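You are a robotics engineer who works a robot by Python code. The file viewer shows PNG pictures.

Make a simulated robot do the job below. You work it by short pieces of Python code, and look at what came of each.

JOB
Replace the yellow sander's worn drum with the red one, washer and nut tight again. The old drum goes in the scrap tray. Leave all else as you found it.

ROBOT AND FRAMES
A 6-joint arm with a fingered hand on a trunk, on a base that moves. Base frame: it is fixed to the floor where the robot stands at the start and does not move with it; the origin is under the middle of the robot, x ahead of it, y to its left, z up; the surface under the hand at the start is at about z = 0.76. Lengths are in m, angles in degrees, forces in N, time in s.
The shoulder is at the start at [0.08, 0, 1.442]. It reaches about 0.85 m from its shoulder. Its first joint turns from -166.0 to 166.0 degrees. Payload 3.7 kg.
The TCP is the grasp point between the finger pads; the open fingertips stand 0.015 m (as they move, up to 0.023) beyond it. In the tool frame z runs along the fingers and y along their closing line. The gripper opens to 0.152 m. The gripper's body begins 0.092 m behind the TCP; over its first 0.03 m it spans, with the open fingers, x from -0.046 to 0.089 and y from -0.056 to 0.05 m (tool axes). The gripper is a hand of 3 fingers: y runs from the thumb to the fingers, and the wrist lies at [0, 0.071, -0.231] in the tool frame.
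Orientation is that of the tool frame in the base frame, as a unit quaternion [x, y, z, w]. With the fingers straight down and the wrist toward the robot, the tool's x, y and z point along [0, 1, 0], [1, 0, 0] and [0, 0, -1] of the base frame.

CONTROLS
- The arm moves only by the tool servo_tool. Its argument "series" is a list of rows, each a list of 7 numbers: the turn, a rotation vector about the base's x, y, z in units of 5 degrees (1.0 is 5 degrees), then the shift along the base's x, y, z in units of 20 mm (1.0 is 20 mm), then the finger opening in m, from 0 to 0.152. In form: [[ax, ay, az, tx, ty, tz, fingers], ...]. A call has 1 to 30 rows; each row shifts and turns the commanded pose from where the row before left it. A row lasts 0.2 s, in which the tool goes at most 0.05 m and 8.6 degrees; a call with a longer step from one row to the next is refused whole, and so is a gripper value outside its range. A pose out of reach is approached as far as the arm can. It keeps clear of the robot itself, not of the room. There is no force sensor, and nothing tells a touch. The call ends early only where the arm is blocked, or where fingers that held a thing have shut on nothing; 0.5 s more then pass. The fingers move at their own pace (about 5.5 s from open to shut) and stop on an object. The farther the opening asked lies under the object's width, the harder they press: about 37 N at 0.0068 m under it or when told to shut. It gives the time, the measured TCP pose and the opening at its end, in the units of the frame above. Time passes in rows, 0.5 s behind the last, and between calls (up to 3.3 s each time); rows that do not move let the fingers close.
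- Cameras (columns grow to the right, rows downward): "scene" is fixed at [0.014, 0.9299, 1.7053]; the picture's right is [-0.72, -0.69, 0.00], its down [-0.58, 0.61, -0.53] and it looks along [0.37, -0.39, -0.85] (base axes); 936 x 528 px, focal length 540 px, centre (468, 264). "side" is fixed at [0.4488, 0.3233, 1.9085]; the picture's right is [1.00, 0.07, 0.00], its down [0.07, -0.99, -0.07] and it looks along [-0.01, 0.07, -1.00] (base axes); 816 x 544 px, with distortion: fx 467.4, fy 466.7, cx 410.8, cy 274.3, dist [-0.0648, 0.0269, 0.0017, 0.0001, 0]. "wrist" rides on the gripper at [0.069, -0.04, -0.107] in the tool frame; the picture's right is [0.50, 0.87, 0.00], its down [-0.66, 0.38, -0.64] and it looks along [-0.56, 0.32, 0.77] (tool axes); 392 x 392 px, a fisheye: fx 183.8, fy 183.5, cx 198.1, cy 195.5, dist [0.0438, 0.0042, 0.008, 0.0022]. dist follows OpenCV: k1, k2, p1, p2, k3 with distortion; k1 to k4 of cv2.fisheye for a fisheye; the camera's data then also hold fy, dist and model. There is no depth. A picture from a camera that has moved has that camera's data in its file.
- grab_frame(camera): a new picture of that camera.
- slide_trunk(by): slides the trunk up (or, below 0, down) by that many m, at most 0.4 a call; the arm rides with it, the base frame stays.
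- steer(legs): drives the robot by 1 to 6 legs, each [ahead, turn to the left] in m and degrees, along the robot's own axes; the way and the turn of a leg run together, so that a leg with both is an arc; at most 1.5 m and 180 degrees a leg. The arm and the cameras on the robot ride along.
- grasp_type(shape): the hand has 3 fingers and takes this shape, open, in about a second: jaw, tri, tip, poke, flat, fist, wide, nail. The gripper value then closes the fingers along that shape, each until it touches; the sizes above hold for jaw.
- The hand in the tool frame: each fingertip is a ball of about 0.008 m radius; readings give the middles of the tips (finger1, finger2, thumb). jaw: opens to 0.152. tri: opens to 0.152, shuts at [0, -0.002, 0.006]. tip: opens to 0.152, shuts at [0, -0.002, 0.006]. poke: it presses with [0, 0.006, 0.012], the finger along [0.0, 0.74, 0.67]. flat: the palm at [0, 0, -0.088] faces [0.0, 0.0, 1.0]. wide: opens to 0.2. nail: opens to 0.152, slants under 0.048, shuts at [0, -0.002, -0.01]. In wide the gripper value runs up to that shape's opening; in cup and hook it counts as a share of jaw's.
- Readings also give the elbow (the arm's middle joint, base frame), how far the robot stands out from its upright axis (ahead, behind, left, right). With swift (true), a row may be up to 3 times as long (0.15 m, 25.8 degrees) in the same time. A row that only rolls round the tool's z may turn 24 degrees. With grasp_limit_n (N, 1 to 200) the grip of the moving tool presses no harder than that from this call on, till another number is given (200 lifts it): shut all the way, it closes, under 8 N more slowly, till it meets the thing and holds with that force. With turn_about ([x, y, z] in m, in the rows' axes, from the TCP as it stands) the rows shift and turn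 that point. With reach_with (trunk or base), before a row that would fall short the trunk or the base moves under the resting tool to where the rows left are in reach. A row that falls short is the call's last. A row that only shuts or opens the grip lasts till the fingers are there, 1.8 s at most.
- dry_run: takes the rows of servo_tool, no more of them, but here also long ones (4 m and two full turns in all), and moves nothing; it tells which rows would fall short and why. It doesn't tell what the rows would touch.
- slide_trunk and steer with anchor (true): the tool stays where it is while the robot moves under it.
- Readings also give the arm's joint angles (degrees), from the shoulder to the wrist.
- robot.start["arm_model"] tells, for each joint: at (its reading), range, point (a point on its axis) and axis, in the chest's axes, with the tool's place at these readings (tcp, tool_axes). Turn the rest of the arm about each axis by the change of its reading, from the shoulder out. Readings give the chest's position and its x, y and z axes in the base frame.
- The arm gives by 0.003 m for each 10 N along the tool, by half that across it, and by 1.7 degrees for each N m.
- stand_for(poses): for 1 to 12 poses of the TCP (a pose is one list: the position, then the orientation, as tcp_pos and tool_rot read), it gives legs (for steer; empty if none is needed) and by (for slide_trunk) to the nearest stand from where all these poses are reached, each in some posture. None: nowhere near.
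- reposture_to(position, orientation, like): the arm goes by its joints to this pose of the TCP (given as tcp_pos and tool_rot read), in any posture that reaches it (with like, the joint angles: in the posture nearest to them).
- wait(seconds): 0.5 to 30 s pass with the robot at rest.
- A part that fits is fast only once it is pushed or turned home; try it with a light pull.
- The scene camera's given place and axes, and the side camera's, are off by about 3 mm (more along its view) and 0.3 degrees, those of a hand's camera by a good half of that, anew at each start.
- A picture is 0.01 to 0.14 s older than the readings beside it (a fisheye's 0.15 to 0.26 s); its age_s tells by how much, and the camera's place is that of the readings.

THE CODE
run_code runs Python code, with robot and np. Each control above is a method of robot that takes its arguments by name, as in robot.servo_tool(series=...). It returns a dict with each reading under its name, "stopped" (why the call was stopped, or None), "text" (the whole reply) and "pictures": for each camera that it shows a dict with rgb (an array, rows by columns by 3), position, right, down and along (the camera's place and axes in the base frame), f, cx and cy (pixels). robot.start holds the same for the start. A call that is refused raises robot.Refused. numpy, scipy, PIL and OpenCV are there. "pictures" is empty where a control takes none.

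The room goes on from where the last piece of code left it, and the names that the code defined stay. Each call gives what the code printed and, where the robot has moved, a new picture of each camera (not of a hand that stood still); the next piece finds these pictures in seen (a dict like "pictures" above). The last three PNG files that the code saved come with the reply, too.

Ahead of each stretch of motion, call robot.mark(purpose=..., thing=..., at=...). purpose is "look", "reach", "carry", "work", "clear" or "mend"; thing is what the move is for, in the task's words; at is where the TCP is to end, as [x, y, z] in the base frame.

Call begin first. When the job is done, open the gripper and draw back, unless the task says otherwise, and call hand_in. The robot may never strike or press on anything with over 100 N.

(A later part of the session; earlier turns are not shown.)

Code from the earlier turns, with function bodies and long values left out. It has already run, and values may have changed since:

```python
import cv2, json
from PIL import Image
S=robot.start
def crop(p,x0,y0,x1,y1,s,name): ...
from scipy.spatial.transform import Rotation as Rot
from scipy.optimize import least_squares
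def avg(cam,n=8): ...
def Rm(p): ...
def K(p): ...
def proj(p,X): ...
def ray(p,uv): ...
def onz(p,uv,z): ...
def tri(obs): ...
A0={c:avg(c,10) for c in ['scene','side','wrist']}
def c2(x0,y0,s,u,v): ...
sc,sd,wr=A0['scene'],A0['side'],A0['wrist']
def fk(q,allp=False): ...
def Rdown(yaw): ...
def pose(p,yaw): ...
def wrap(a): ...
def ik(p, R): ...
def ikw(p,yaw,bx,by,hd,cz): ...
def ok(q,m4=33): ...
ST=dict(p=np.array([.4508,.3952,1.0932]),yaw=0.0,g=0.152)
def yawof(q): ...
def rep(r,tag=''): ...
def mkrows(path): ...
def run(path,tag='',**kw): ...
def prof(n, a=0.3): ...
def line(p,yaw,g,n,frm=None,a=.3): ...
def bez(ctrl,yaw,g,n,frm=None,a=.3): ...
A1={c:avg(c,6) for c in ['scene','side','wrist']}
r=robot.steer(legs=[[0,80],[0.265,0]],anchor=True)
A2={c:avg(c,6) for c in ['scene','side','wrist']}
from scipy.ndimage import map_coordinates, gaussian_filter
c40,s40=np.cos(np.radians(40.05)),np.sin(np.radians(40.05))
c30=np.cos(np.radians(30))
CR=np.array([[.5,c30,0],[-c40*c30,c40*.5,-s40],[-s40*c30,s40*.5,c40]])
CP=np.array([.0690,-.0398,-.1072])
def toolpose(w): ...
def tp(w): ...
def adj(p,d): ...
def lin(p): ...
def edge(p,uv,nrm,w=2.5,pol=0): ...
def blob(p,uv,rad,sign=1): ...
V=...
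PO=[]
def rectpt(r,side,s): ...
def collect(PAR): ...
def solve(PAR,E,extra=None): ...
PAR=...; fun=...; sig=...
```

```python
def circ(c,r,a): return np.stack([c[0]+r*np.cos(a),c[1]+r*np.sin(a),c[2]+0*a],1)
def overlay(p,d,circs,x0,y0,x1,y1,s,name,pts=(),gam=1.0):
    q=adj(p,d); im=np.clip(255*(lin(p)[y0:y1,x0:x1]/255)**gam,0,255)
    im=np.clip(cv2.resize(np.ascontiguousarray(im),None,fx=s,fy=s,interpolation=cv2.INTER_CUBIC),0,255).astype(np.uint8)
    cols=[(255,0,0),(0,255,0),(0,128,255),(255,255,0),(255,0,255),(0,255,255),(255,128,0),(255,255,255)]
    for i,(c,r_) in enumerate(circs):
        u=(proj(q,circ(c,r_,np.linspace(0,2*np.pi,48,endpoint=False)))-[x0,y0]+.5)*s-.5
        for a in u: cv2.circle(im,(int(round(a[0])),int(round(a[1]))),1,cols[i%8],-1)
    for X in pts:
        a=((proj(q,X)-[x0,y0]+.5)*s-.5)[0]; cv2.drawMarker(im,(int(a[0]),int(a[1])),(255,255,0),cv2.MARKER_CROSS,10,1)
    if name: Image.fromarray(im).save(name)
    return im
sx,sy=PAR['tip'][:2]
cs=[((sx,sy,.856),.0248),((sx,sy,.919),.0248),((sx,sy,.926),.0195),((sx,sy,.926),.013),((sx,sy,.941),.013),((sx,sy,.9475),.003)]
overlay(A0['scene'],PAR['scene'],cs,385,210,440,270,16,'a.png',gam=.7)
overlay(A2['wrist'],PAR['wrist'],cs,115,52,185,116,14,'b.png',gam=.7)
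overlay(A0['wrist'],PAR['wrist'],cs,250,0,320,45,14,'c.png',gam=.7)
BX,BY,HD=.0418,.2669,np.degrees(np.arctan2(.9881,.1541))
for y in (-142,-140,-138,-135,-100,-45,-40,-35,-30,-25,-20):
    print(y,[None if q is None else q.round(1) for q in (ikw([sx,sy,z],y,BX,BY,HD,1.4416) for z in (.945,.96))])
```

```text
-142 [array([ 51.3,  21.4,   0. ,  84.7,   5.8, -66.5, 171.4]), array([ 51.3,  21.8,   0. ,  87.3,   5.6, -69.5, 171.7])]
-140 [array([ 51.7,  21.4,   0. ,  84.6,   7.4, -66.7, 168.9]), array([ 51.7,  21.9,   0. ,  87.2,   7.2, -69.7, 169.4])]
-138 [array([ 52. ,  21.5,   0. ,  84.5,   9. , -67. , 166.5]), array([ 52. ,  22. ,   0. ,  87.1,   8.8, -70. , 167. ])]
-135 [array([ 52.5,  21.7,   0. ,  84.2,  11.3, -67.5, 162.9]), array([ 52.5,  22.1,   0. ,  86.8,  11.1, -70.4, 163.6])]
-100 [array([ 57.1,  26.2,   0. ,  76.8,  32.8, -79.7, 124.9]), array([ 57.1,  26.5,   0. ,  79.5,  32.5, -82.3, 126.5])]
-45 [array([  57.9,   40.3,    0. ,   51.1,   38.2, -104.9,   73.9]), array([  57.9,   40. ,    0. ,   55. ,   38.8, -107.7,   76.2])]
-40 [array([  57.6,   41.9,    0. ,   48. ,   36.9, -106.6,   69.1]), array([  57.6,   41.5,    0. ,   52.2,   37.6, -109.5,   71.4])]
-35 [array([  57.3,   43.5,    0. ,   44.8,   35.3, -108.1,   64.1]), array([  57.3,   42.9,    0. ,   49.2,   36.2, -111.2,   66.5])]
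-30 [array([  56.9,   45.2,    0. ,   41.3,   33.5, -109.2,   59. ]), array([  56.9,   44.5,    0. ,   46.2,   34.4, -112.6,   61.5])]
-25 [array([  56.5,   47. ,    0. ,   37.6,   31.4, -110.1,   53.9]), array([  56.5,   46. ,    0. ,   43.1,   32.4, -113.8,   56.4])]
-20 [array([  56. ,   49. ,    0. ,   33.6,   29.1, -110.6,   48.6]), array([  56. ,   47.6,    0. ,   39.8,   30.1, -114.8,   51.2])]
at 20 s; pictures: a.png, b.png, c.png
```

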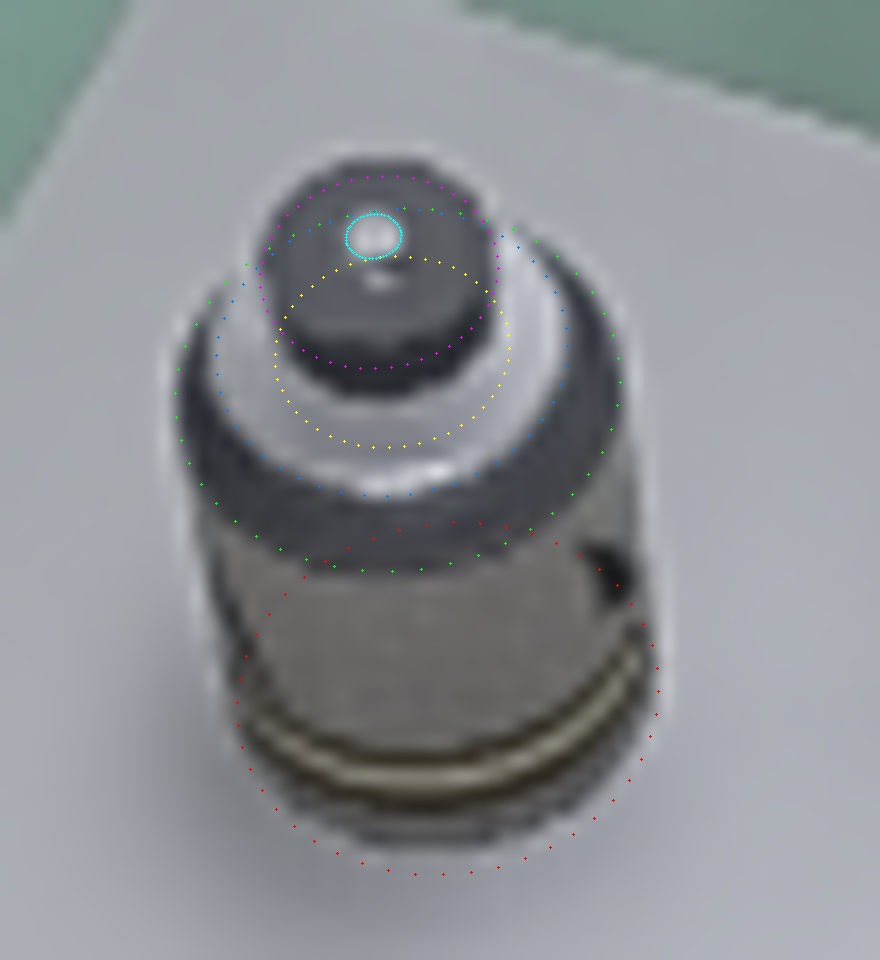

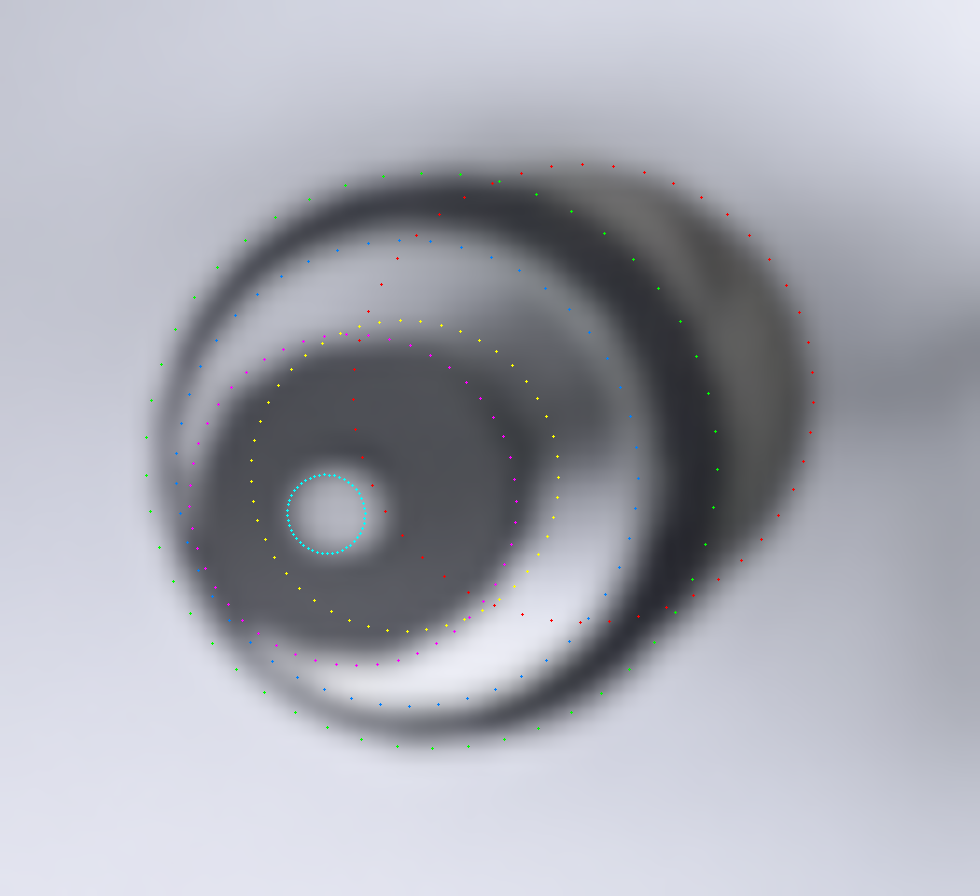

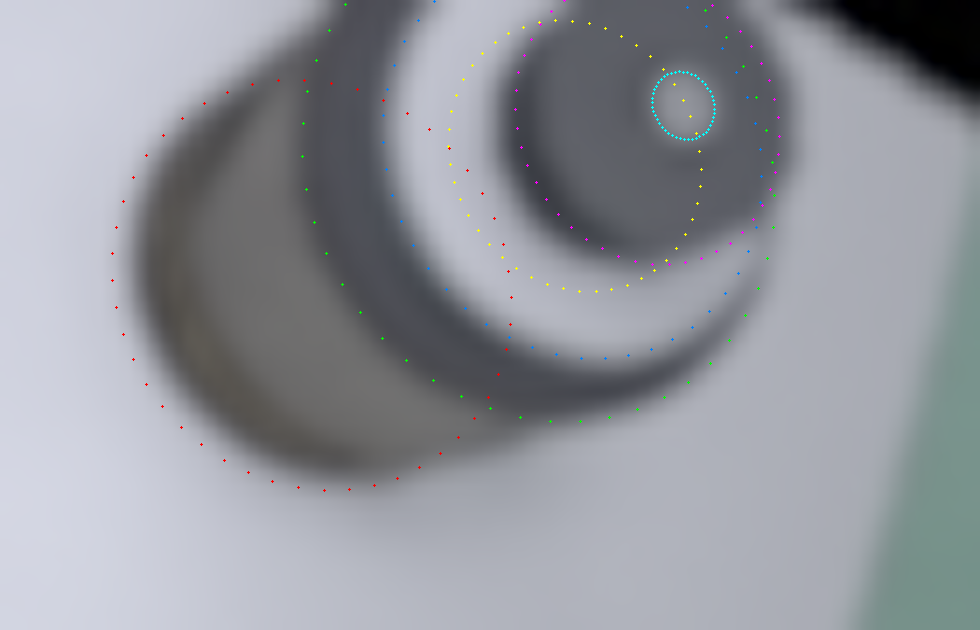

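```python
ST.update(p=np.array([.4312,.5240,1.040]),yaw=-107.9)
robot.mark(purpose='reach',thing='nut',at=[float(sx),float(sy),0.951])
path=bez([[sx,sy,1.03],[sx,sy,.975]],-137,.042,18)
for i,w in enumerate(path): pass
r=run(path,'above nut')
A3={c:avg(c,6) for c in ['scene','side','wrist']}; A3['r']=r
print(tp(A3['wrist']))
cs=[((sx,sy,.862),.0245),((sx,sy,.919),.0245),((sx,sy,.926),.0195),((sx,sy,.935),.0125),((sx,sy,.945),.0125),((sx,sy,.9475),.003)]
overlay(A3['wrist'],PAR['wrist'],[],140,90,260,210,8,'a.png',gam=.7)
overlay(A3['wrist'],PAR['wrist'],cs,140,90,260,210,8,'b.png',gam=.7)
crop(A3['scene'],360,160,460,270,8,'c.png')
```

```text
above nut t 24.0 stop None tcp [0.4725 0.5968 0.9769] err mm [-0.2 -0.4  1.9] yaw -136.92 (cmd -137.0) tilt [-0.16  0.2 ] open 0.0433
    q [52.3, 22.7, 0.0, 89.3, 9.7, -73.2, 166.3] cz 1.443 tips [[24.2, 14.5, 6.3], [-25.6, 15.3, 5.7], [0.3, -29.9, 5.3]]
(array([0.4718, 0.5976, 0.9759]), np.float64(-136.9), array([-0.3 ,  0.18]))
at 24 s; pictures: scene, wrist, side, a.png, b.png, c.png
```

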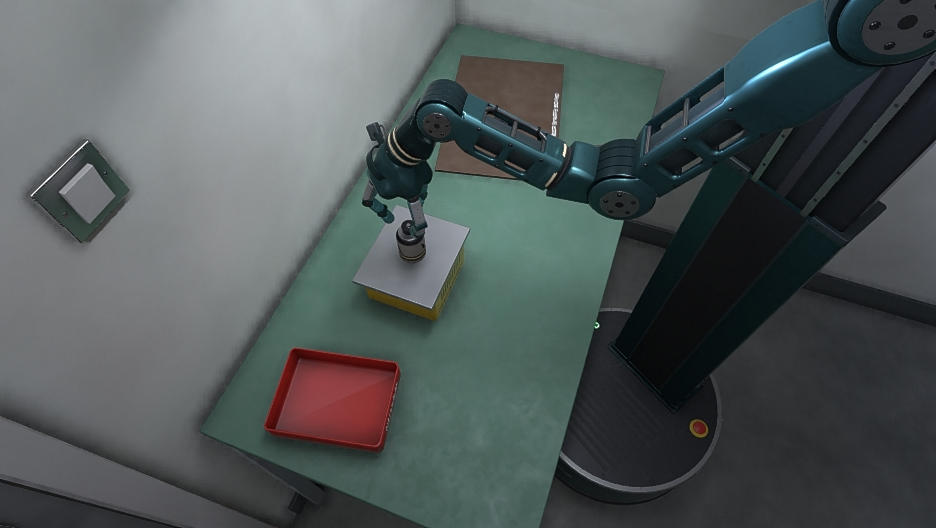

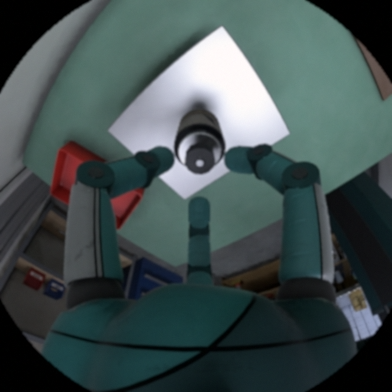

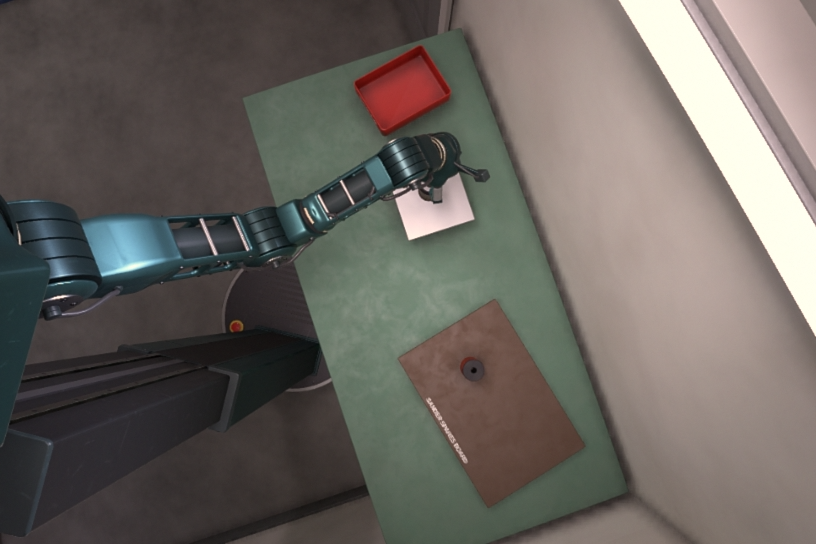

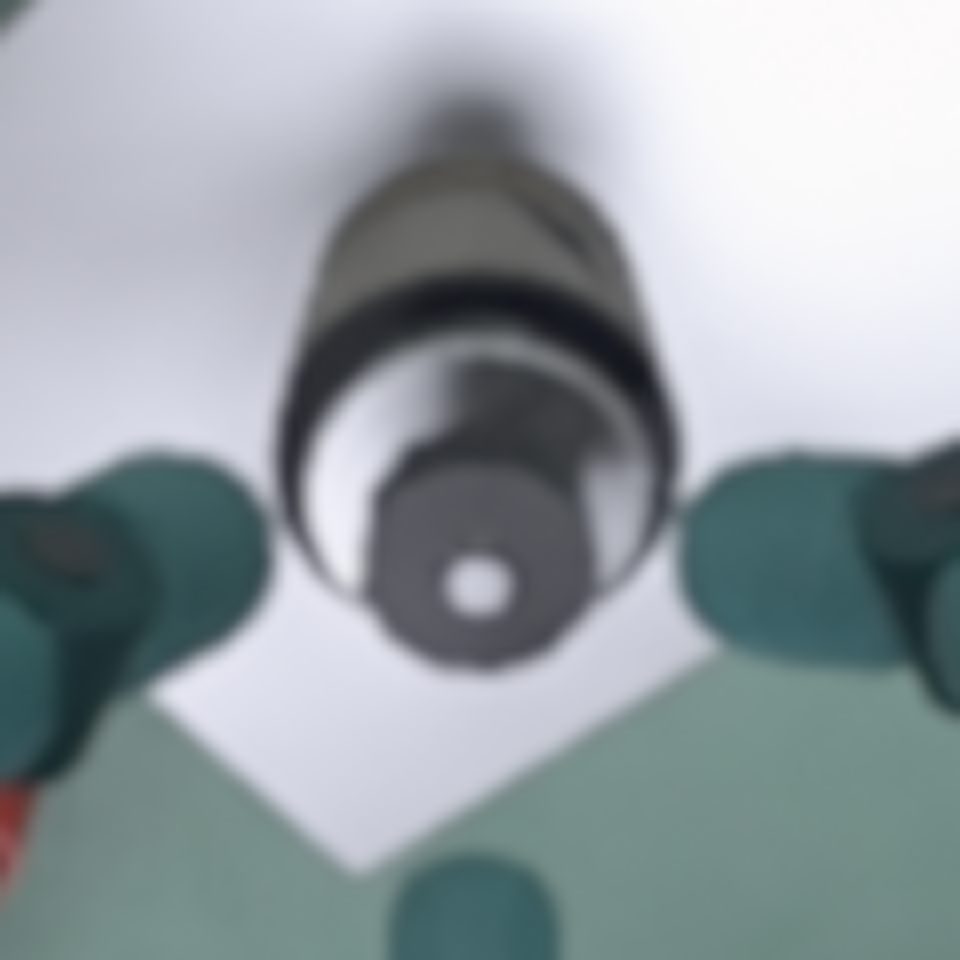

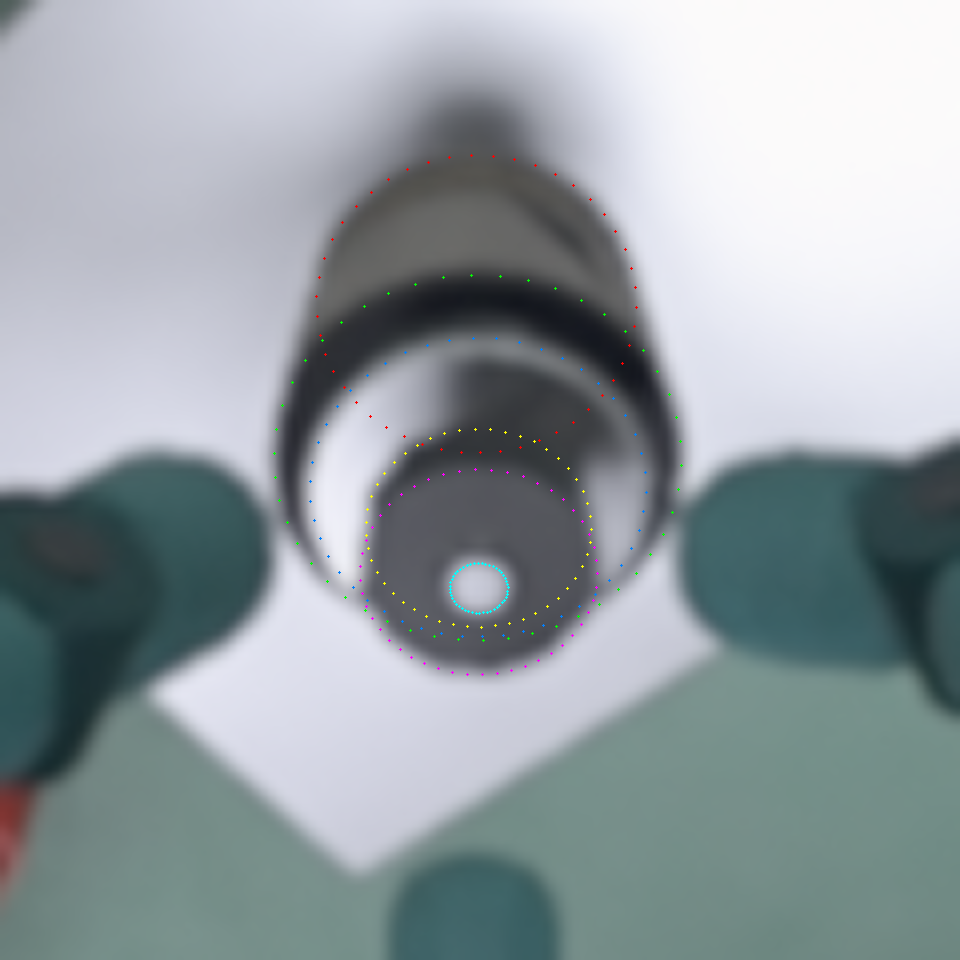

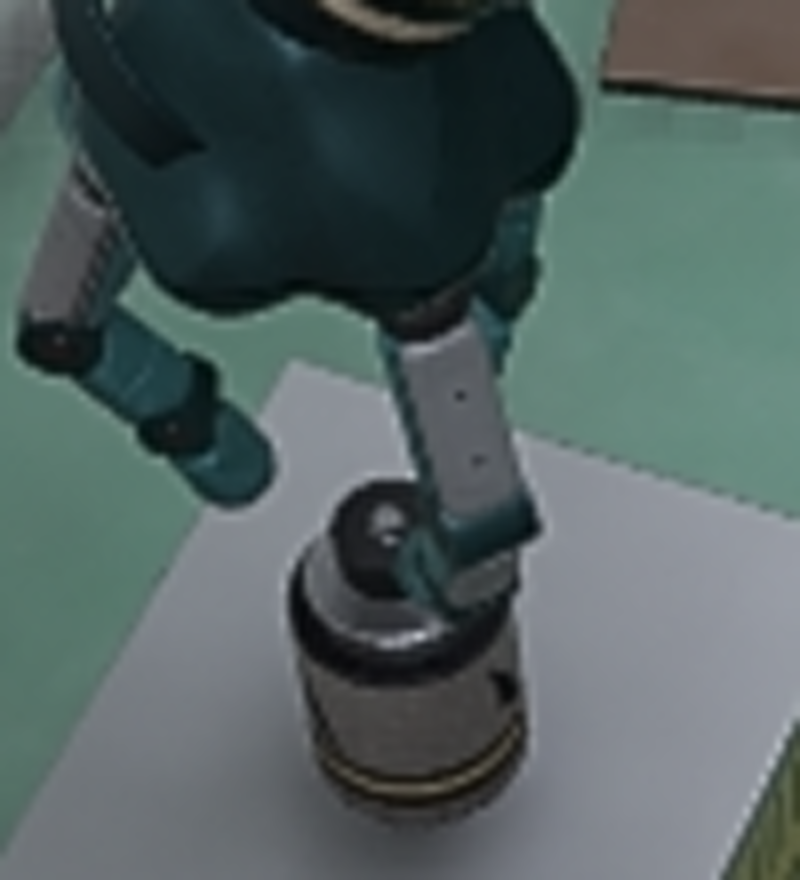

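```python
V['w3']=('wrist',A3['wrist'])
PO=[o for o in PO if not(o[0]=='w1' and o[1]=='red')]
u=proj(adj(A3['wrist'],PAR['wrist']),PAR['tip'])[0]; PO.append(('w3','tip',blob(A3['wrist'],u,7)))
for it in range(2):
    E=collect(PAR); PAR,sig,fun=solve(PAR,E)
for k in PAR: print(k,PAR[k].round(4),sig[k].round(4))
print(np.median(abs(fun)),fun[:20].round(1))
sx,sy=PAR['tip'][:2]
def cedges(p,d,c,r_,angs,w=1.5,pol=0):
    q=adj(p,d); a0=np.arctan2(q['position'][1]-c[1],q['position'][0]-c[0]); a=a0+np.radians(np.array(angs,float))
    u=proj(q,circ(c,r_,a)); t=proj(q,circ(c,r_,a+.01))-u; n=np.c_[t[:,1],-t[:,0]]; n/=np.linalg.norm(n,axis=1,keepdims=True)
    n*=np.sign(((proj(q,circ(c,r_*1.01,a))-u)*n).sum(1))[:,None]
    o=[edge(p,u[i],n[i],w,pol) for i in range(len(a))]; o=[e for e in o if e is not None]
    return q,np.array(o)
def fitc(obs,c,r_,free='zr'):
    idx=['xyzr'.index(f) for f in free]; x0=np.r_[c,r_]
    def f(x):
        v=x0.copy(); v[idx]=x
        return np.concatenate([(np.linalg.norm(onz(q,o,v[2])[:,:2]-v[:2],axis=1)-v[3])*1e3 for q,o in obs if len(o)])
    s=least_squares(f,x0[idx],loss='cauchy',f_scale=.3,x_scale=1e-3); v=x0.copy(); v[idx]=s.x
    return v.round(4),round(float(np.median(abs(s.fun))),2),len(s.fun)
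W3=A3['wrist'];dw=PAR['wrist'];ds=PAR['scene']
rg=lambda a,b:list(range(a,b+1,6))
print('drum top w',fitc([cedges(W3,dw,(sx,sy,.919),.0245,rg(-60,60)+rg(90,120)+rg(-120,-90),pol=1)],(sx,sy,.919),.0245))
print('drum top s',fitc([cedges(sc,ds,(sx,sy,.919),.0245,rg(-130,130),pol=1)],(sx,sy,.919),.0245))
print('drum bot s',fitc([cedges(sc,ds,(sx,sy,.862),.0245,rg(-80,80),pol=1)],(sx,sy,.862),.0245))
print('wash bot w',fitc([cedges(W3,dw,(sx,sy,.926),.02,rg(-80,80),pol=-1)],(sx,sy,.926),.02))
print('wash top w',fitc([cedges(W3,dw,(sx,sy,.932),.02,rg(-40,40),pol=1)],(sx,sy,.932),.02,'z'))
print('wash bot s',fitc([cedges(sc,ds,(sx,sy,.926),.02,rg(-80,80),pol=-1)],(sx,sy,.926),.02))
print('wash top far',fitc([cedges(W3,dw,(sx,sy,.93),.02,rg(90,125)+rg(-125,-90),pol=-1),cedges(A2['wrist'],dw,(sx,sy,.93),.02,rg(90,135)+rg(-135,-90),pol=-1)],(sx,sy,.926),.02))
print('nut top w',fitc([cedges(W3,dw,(sx,sy,.944),.0123,rg(90,270),pol=1),cedges(W3,dw,(sx,sy,.944),.0123,rg(-50,50),pol=-1)],(sx,sy,.944),.0123))
print('nut top s',fitc([cedges(sc,ds,(sx,sy,.944),.0123,rg(90,270),pol=1),cedges(sc,ds,(sx,sy,.944),.0123,rg(-50,50),pol=-1)],(sx,sy,.944),.0123))
print('nut bot s',fitc([cedges(sc,ds,(sx,sy,.935),.0123,rg(-80,80),pol=1)],(sx,sy,.935),.0123))
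rx,ry,rz=PAR['red']
print('red top',fitc([cedges(sc,ds,(rx,ry,rz),.0245,rg(0,354)),cedges(sd,PAR['side'],(rx,ry,rz),.0245,rg(0,354))],(rx,ry,rz),.0245,'xyzr'))
print('red bot',fitc([cedges(sc,ds,(rx,ry,.76),.0245,rg(-70,70))],(rx,ry,.76),.0245,'z'))
print('red hole',fitc([cedges(sc,ds,(rx,ry,rz),.006,rg(0,354)),cedges(sd,PAR['side'],(rx,ry,rz),.006,rg(0,354))],(rx,ry,rz),.006,'r'))
overlay(W3,dw,[],168,115,232,179,15,'a.png',gam=.6)
```

```text
scene [ 0.001   0.     -0.0069 -0.0026  0.0015  0.0042] [0.0018 0.0019 0.0029 0.0017 0.0017 0.0023]
side [ 0.0009  0.0006 -0.0017  0.0015  0.0013 -0.0019] [0.0022 0.0022 0.003  0.002  0.002  0.002 ]
wrist [-0.001  -0.0007  0.0034 -0.0017  0.0014 -0.0022] [0.0004 0.0016 0.002  0.0011 0.0014 0.0018]
tip [0.4725 0.5975 0.9462] [0.0003 0.0003 0.0025]
red [0.6056 0.1936 0.8202] [0.0007 0.001  0.0029]
plate [0.4722 0.5978 0.8544 0.3851 0.0793 0.0946] [0.0003 0.0003 0.0026 0.0022 0.0002 0.0002]
board [0.6637 0.1117 0.7569 0.6163 0.1415 0.213 ] [0.001  0.0012 0.0033 0.0022 0.0005 0.0007]
0.2842824896090027 [ 0.  -0.3  0.3 -0.3  0.   0.7  0.1  0.1 -0.5  0.3  1.3  0.4  0.5 -0.5 -4.1  0.1 -1.   0.4 -0.6  0.5]
drum top w (array([0.4725, 0.5975, 0.9169, 0.0249]), 0.13, 30)
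drum top s (array([0.4725, 0.5975, 0.9168, 0.0253]), 0.16, 43)
drum bot s (array([0.4725, 0.5975, 0.8595, 0.0249]), 0.18, 27)
wash bot w (array([0.4725, 0.5975, 0.9238, 0.0198]), 0.52, 27)
wash top w (array([0.4725, 0.5975, 0.9324, 0.02  ]), 0.11, 9)
wash bot s (array([0.4725, 0.5975, 0.9262, 0.0201]), 0.22, 27)
wash top far (array([0.4725, 0.5975, 0.9246, 0.0199]), 0.15, 24)
nut top w (array([0.4725, 0.5975, 0.9432, 0.0127]), 0.13, 45)
nut top s (array([0.4725, 0.5975, 0.9437, 0.0126]), 0.18, 48)
nut bot s (array([0.4725, 0.5975, 0.9327, 0.0123]), 0.12, 27)
red top (array([0.6056, 0.1936, 0.8187, 0.0257]), 0.35, 115)
red bot (array([0.6056, 0.1936, 0.7606, 0.0245]), 0.23, 24)
red hole (array([0.6056, 0.1936, 0.8202, 0.0062]), 0.29, 120)
at 24 s; pictures: a.png
```

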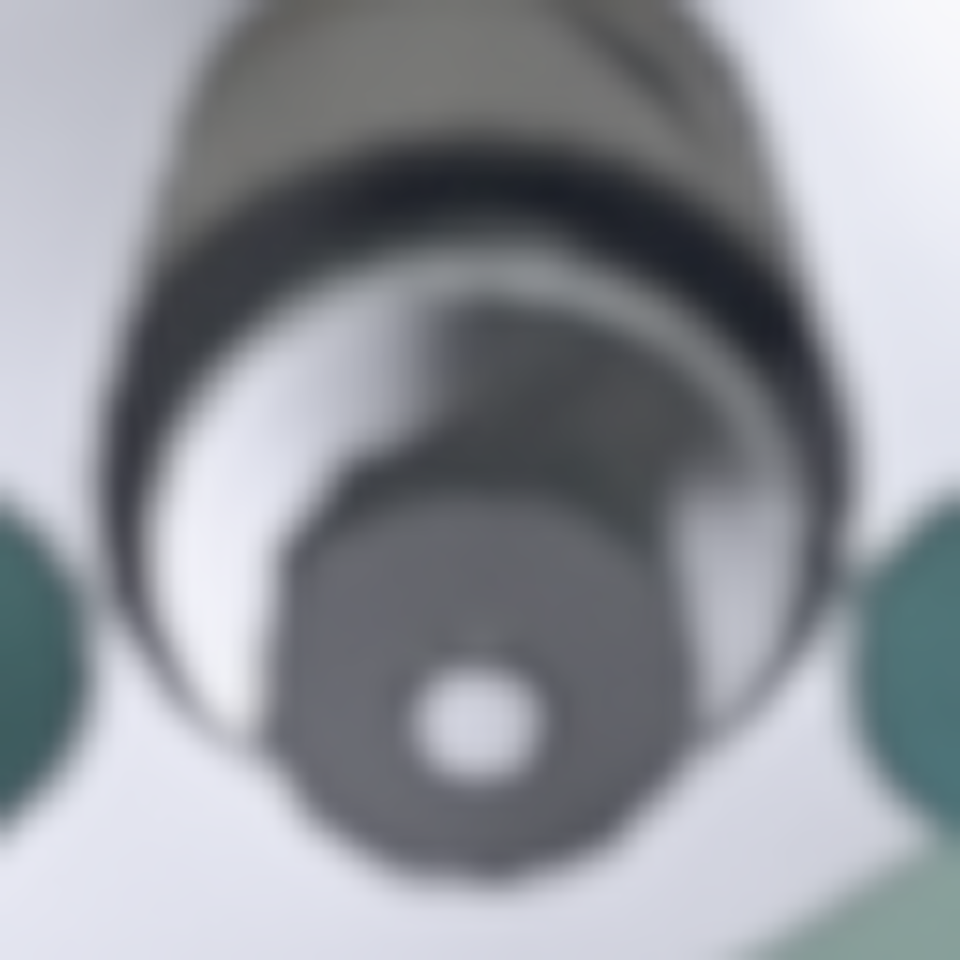

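```python
def toolcam(w):
    q=dict(w); q['position']=CP.copy(); q['right'],q['down'],q['along']=CR; return q
def sil(q,c,r_,n=72):
    d=c-q['position']; L=np.linalg.norm(d); d/=L
    e1=np.cross(d,q['down']); e1/=-np.linalg.norm(e1); e2=np.cross(d,e1); a=np.linspace(0,2*np.pi,n,endpoint=False); h=np.arcsin(r_/L)
    return proj(q,q['position']+np.cos(h)*d+np.sin(h)*(np.cos(a)[:,None]*e1+np.sin(a)[:,None]*e2))
def tipsheet(As,d,name):
    rows=[]
    for A in As:
        q=adj(toolcam(A['wrist']),d); row=[]
        for c in np.array(A['r']['fingertips']):
            u0=proj(q,c)[0]; x0,y0=(u0-20).astype(int)
            im=np.clip(cv2.resize(255*(lin(A['wrist'])[y0:y0+40,x0:x0+40]/255)**.7,None,fx=9,fy=9,interpolation=cv2.INTER_CUBIC),0,255).astype(np.uint8)
            for a in (sil(q,c,.008,36)-[x0,y0]+.5)*9-.5: cv2.circle(im,(int(round(a[0])),int(round(a[1]))),1,(255,0,0),-1)
            row.append(im)
        rows.append(np.hstack(row))
    Image.fromarray(np.vstack(rows)).save(name)
tipsheet([A0,A2,A3],PAR['wrist'],'a.png')
tipsheet([A0,A2,A3],np.zeros(6),'b.png')
print(CR.T@PAR['wrist'][:3])
```

```text
[-0.00190333 -0.00005197  0.0030557 ]
at 24 s; pictures: a.png, b.png
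```

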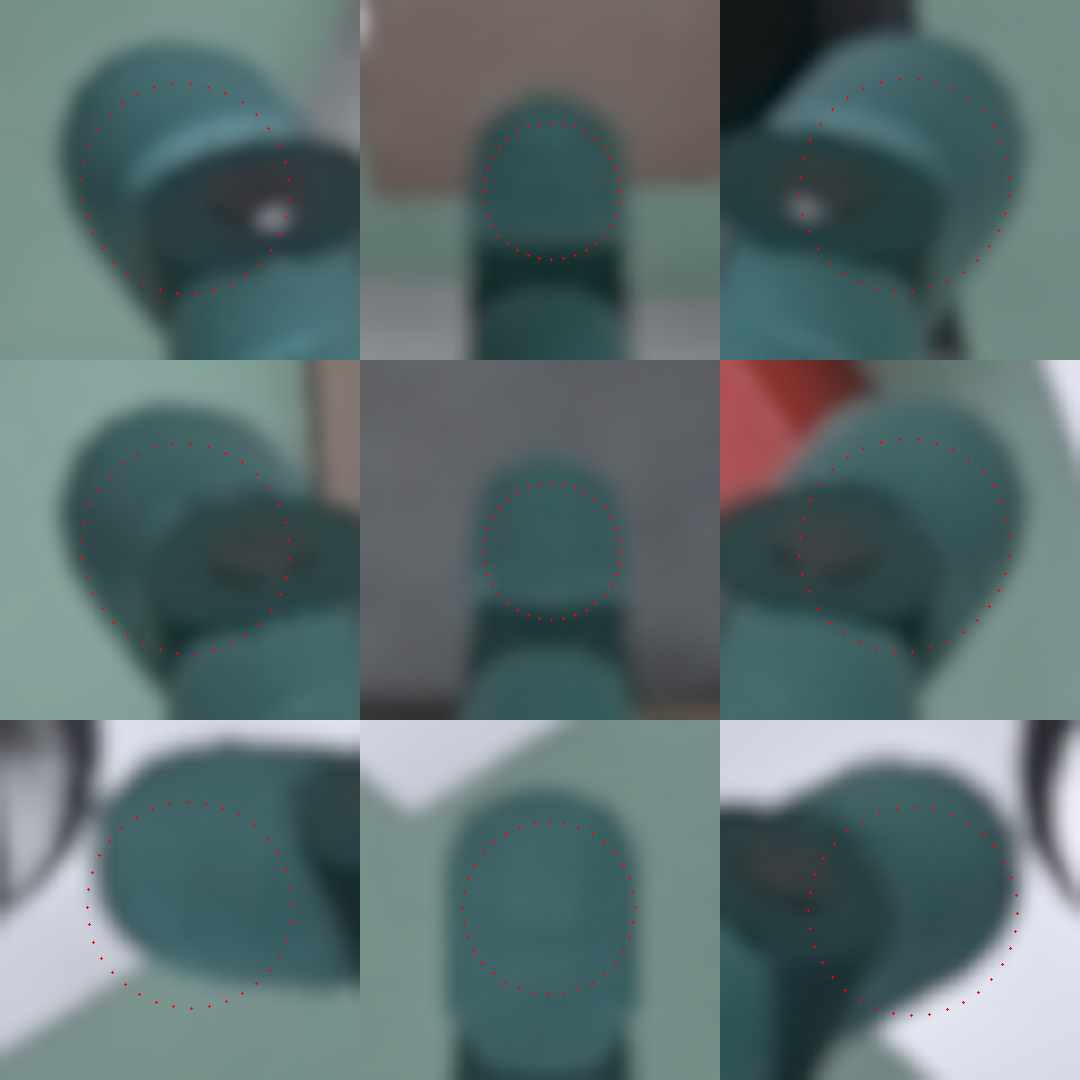

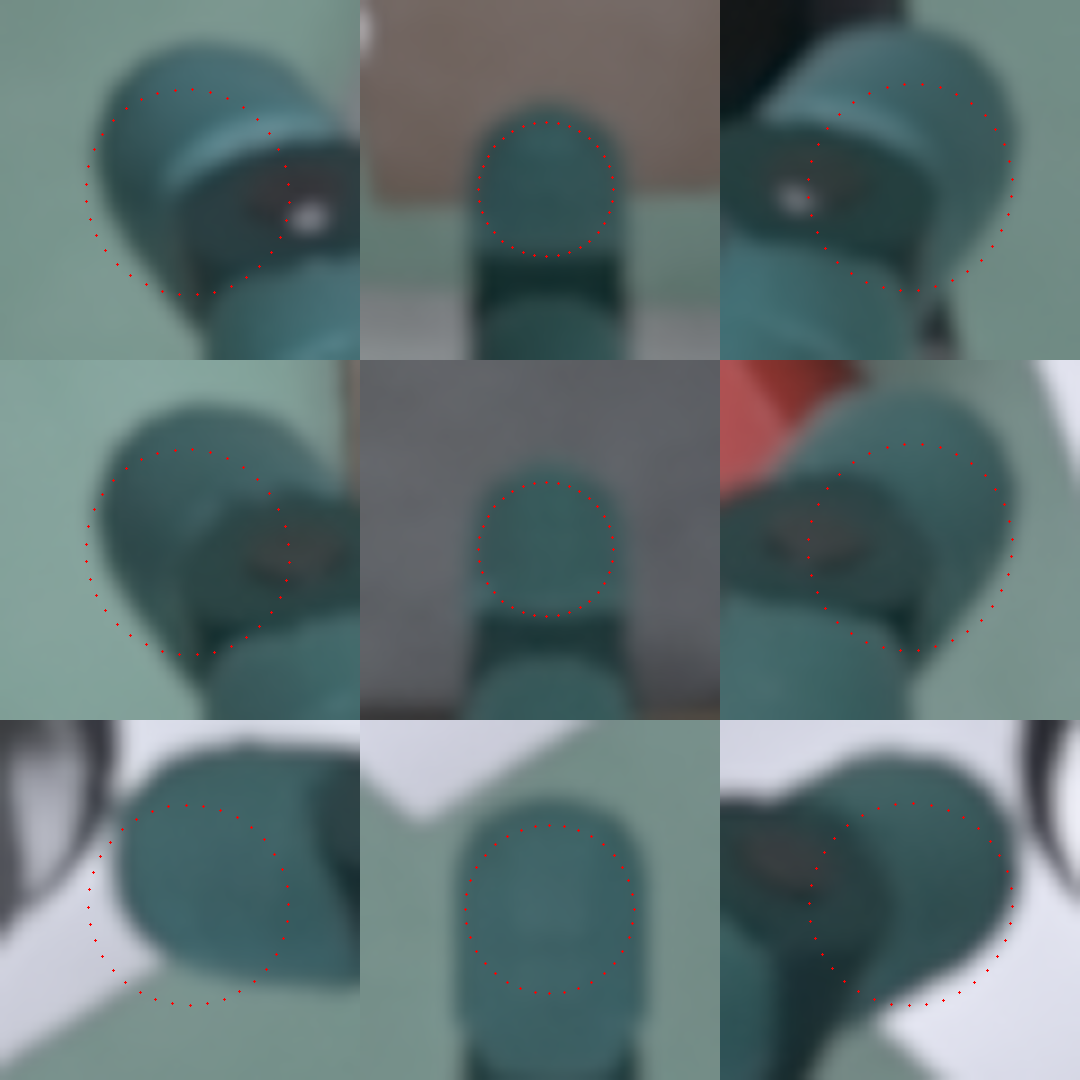

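```python
def tipedges(A,d,rad=.0088):
    out=[]; q=adj(toolcam(A['wrist']),d); op=A['r']['opening']
    for i,c in enumerate(np.array(A['r']['fingertips'])):
        u0=proj(q,c)[0]; s=sil(q,c,rad,60); n=s-u0; n/=np.linalg.norm(n,axis=1,keepdims=True)
        if op>.1: dr=[(-.6,-.8),(0,-1),(.6,-.8)][i]
        else: dr=[(-1,-.1),(0,-1),(.92,-.38)][i]
        m=n@np.array(dr)>0.15
        o=[edge(A['wrist'],a,b,2.5) for a,b in zip(s[m],n[m])]; o=np.array([e for e in o if e is not None])
        out.append((c,o))
    return out
PAR['rad']=np.array([.0088]); PAR['wrist'][:3]+=CR@np.array([0,0,-.003])
for k in ('tip','red','plate','board'): PAR[k][2]+=.003
for it in range(3):
    TE=tipedges(A0,PAR['wrist'])+tipedges(A2,PAR['wrist'])+tipedges(A3,PAR['wrist'])
    def extra(Q,cams):
        q=adj(toolcam(W3),Q['wrist']); res=[]
        for c,o in TE:
            d=ray(q,o); res.append((np.linalg.norm(np.cross(d,c-q['position']),axis=1)-Q['rad'][0])/.0012)
        return res
    PAR,sig,fun=solve(PAR,E,extra)
for k in PAR: print(k,PAR[k].round(4),sig[k].round(4))
print(CR.T@PAR['wrist'][:3])
for x in extra(PAR,None): print((x[::3]*1.2).round(1))
tipsheet([A0,A2,A3],PAR['wrist'],'a.png')
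```

```text
scene [ 0.0043 -0.0047 -0.0097 -0.0061 -0.0011  0.0017] [0.002  0.0023 0.0025 0.0021 0.0019 0.0021]
side [ 0.0009  0.0014 -0.0031  0.0026  0.0012 -0.0051] [0.0023 0.0023 0.0022 0.0021 0.0021 0.0015]
wrist [-0.0008  0.0028  0.0026  0.004   0.003  -0.0062] [0.0002 0.0003 0.0003 0.0009 0.0012 0.001 ]
tip [0.4714 0.5973 0.9494] [0.0003 0.0002 0.0007]
red [0.6061 0.1944 0.8215] [0.0007 0.001  0.0013]
plate [0.4715 0.5979 0.857  0.389  0.0793 0.0946] [0.0002 0.0002 0.0007 0.0016 0.0002 0.0002]
board [0.6646 0.1125 0.7564 0.6197 0.1418 0.2132] [0.0009 0.0012 0.0017 0.0018 0.0005 0.0007]
rad [0.0088] [0.0002]
[-0.00372834  0.00118246  0.00015131]
[-0.  -0.1  0.1  0.2  0.3  0.4  0.4  0.4  0.8]
[-0.2 -0.  -0.1 -0.2  0.1 -0.  -0.1  0.3  0.4]
[-0.1  0.   0.8  0.2 -0.1 -0.2 -0.3 -0.3 -0.1]
[-0.  -0.1 -0.   0.1  0.2  0.2  0.2  0.3  0.7]
[-0.3 -0.1 -0.1 -0.4 -0.2 -0.4 -0.3  0.3  0.1]
[-0.2 -0.   0.9 -0.4 -0.2 -0.3 -0.3 -0.2]
[-1.7 -1.8 -1.9 -1.8 -1.7  1.8  1.1 -0.2  0.6]
[ 0.6  0.4 -0.3 -0.3 -0.2  0.2  0. ]
[-0.5 -0.3 -0.3 -0.2  0.  -0.  -0.2  1.4 -0.6]
at 24 s; pictures: a.png
```

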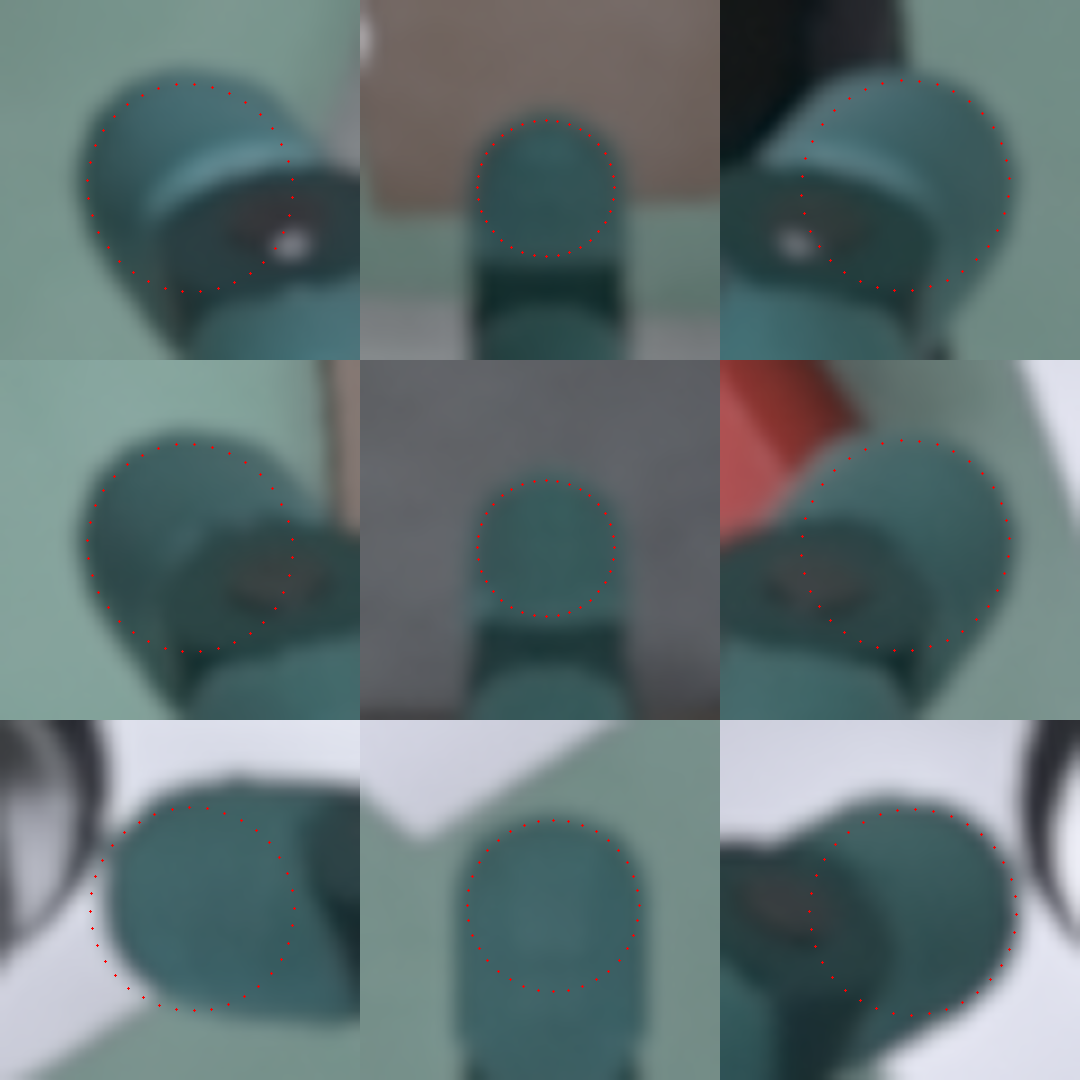

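```python
PARF={k:v.copy() for k,v in PAR.items()}
SX,SY=.4725,.5974
robot.mark(purpose='reach',thing='nut',at=[SX,SY,0.9465])
path=line([SX,SY,.9465],-137,.036,5)+[(SX,SY,.9465,-137,.036),(SX,SY,.9465,-137,.016)]
r=run(path,'grip nut')
def snap(r,n=4):
    A={c:avg(c,n) for c in ['scene','wrist']}; A['r']=r; A['st']=dict(p=ST['p'].copy(),yaw=ST['yaw']); print('   cam-derived',tp(A['wrist'])); return A
A4=snap(r)
def wv(A,name,box=(150,125,250,225),s=9,gam=.65,cs=[],pts=()): return overlay(A['wrist'],PAR['wrist'],cs,*box,s,name,pts=pts,gam=gam)
wv(A4,'a.png')
crop(A4['scene'],360,170,460,280,8,'c.png')
```

```text
grip nut t 26.4 stop None tcp [0.4718 0.5959 0.9463] err mm [-0.7 -1.5 -0.2] yaw -137.03 (cmd -137.0) tilt [-0.21  0.09] open 0.0213
    q [52.2, 21.7, 0.0, 84.8, 9.9, -67.7, 165.4] cz 1.443 tips [[17.4, 10.0, 6.6], [-15.5, 8.8, 5.9], [0.2, -19.5, 5.7]]
   cam-derived (array([0.4712, 0.5967, 0.946 ]), np.float64(-136.98), array([-0.22,  0.07]))
at 26 s; pictures: scene, wrist, side, a.png, c.png
```

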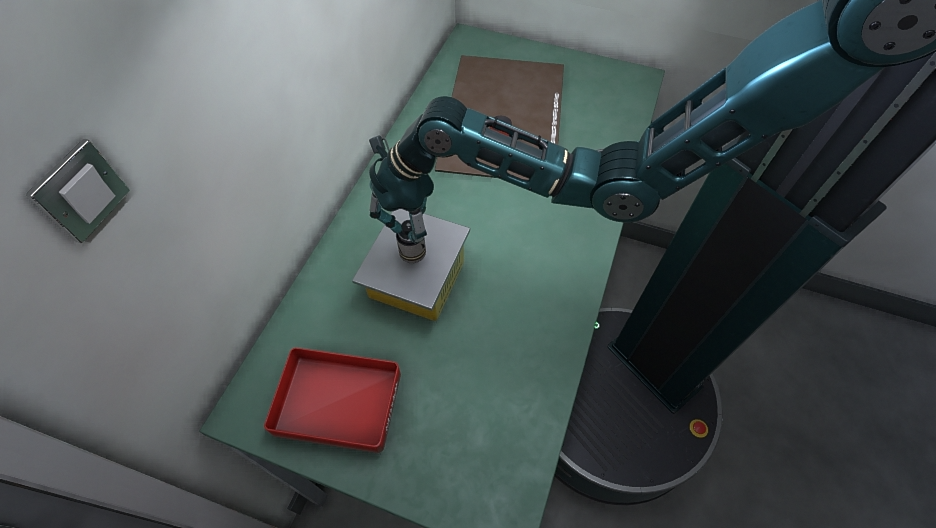

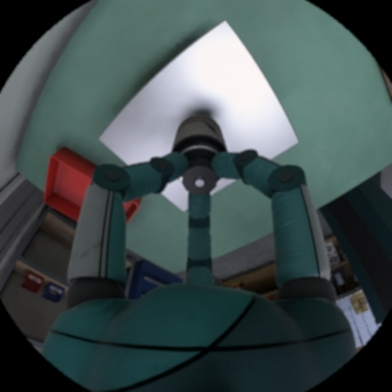

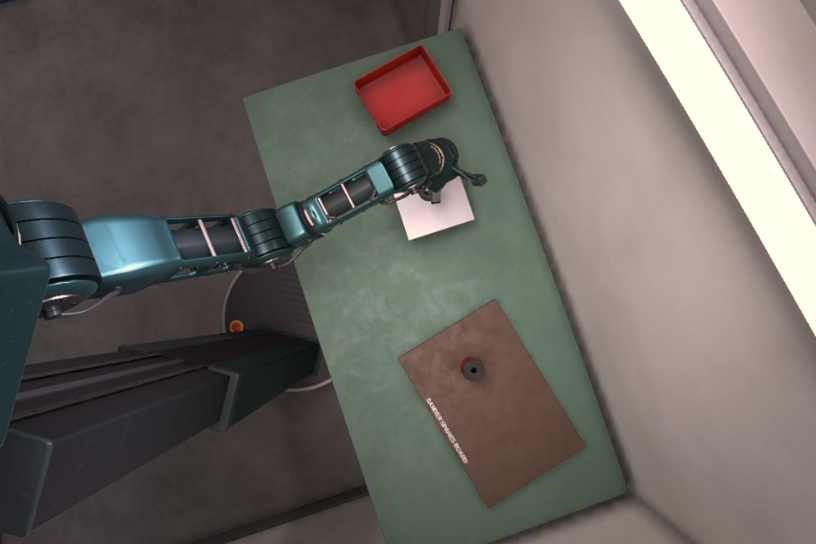

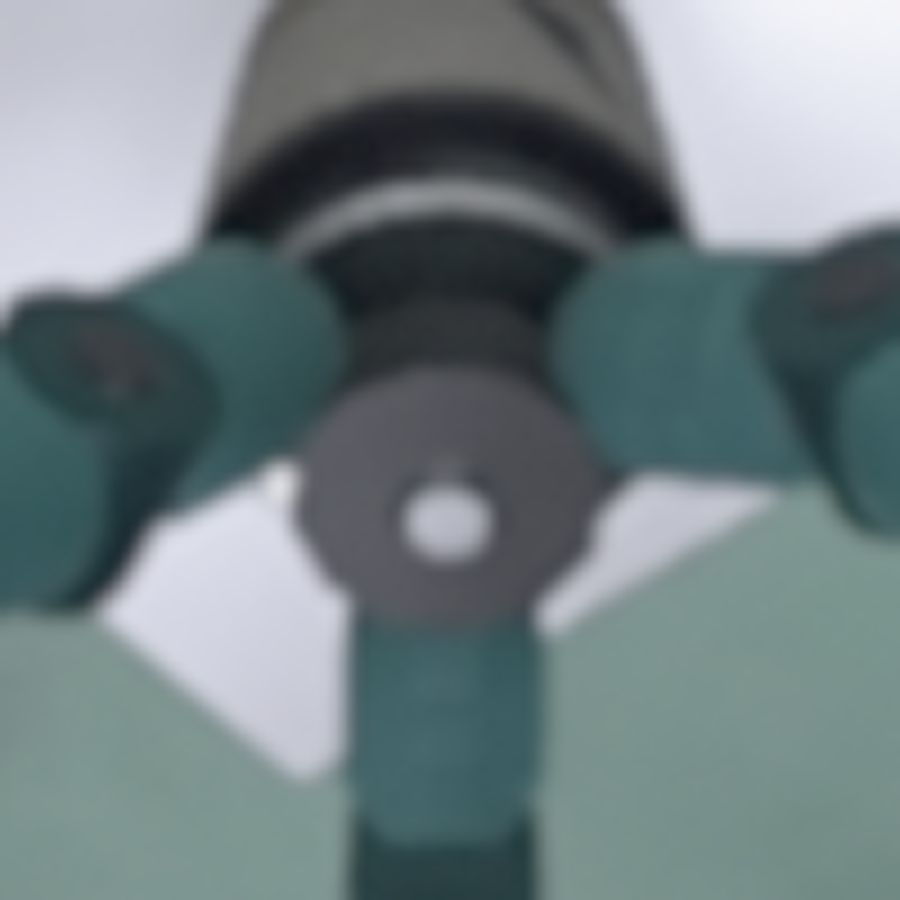

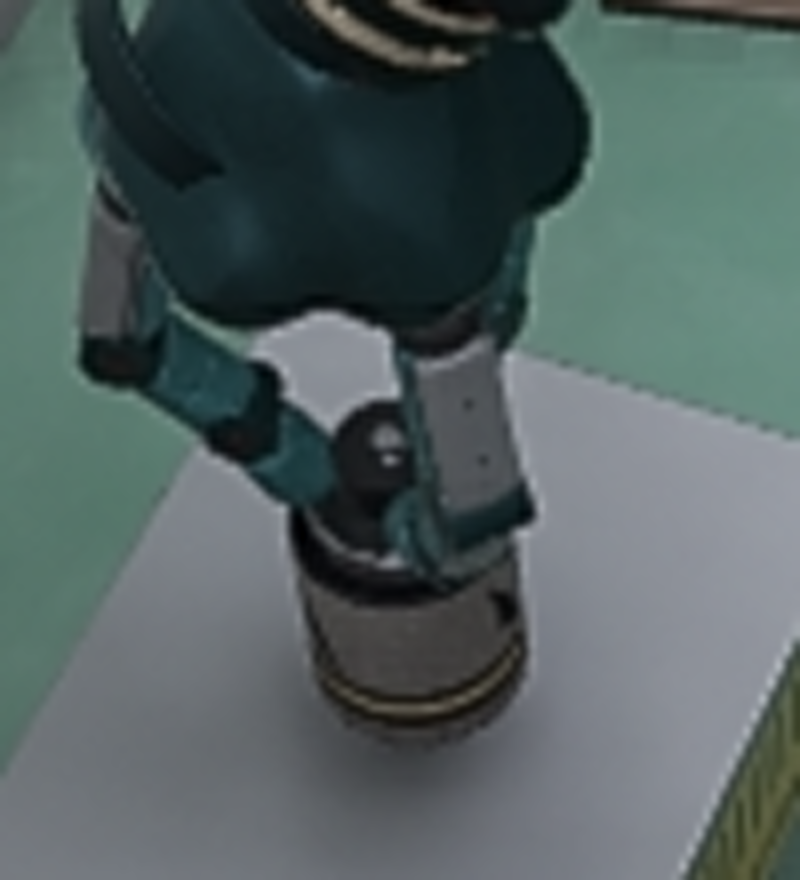

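```python
robot.mark(purpose='work',thing='nut',at=[SX,SY,0.947])
r=run(line([SX,SY,.9466],-117,.016,4),'loosen')
A5=snap(r)
wv(A5,'a.png')
crop(A5['scene'],340,170,490,330,6,'c.png')
```

```text
loosen t 27.7 stop None tcp [0.4718 0.5959 0.9462] err mm [-0.7 -1.5 -0.4] yaw -116.82 (cmd -117.0) tilt [-0.03 -0.11] open 0.0202
    q [55.1, 23.6, 0.0, 81.6, 23.9, -73.1, 142.6] cz 1.443 tips [[15.9, 8.6, 5.8], [-14.8, 9.2, 4.4], [0.1, -18.5, 5.7]]
   cam-derived (array([0.4722, 0.5965, 0.9475]), np.float64(-116.85), array([-0.08, -0.11]))
at 28 s; pictures: scene, wrist, side, a.png, c.png
```

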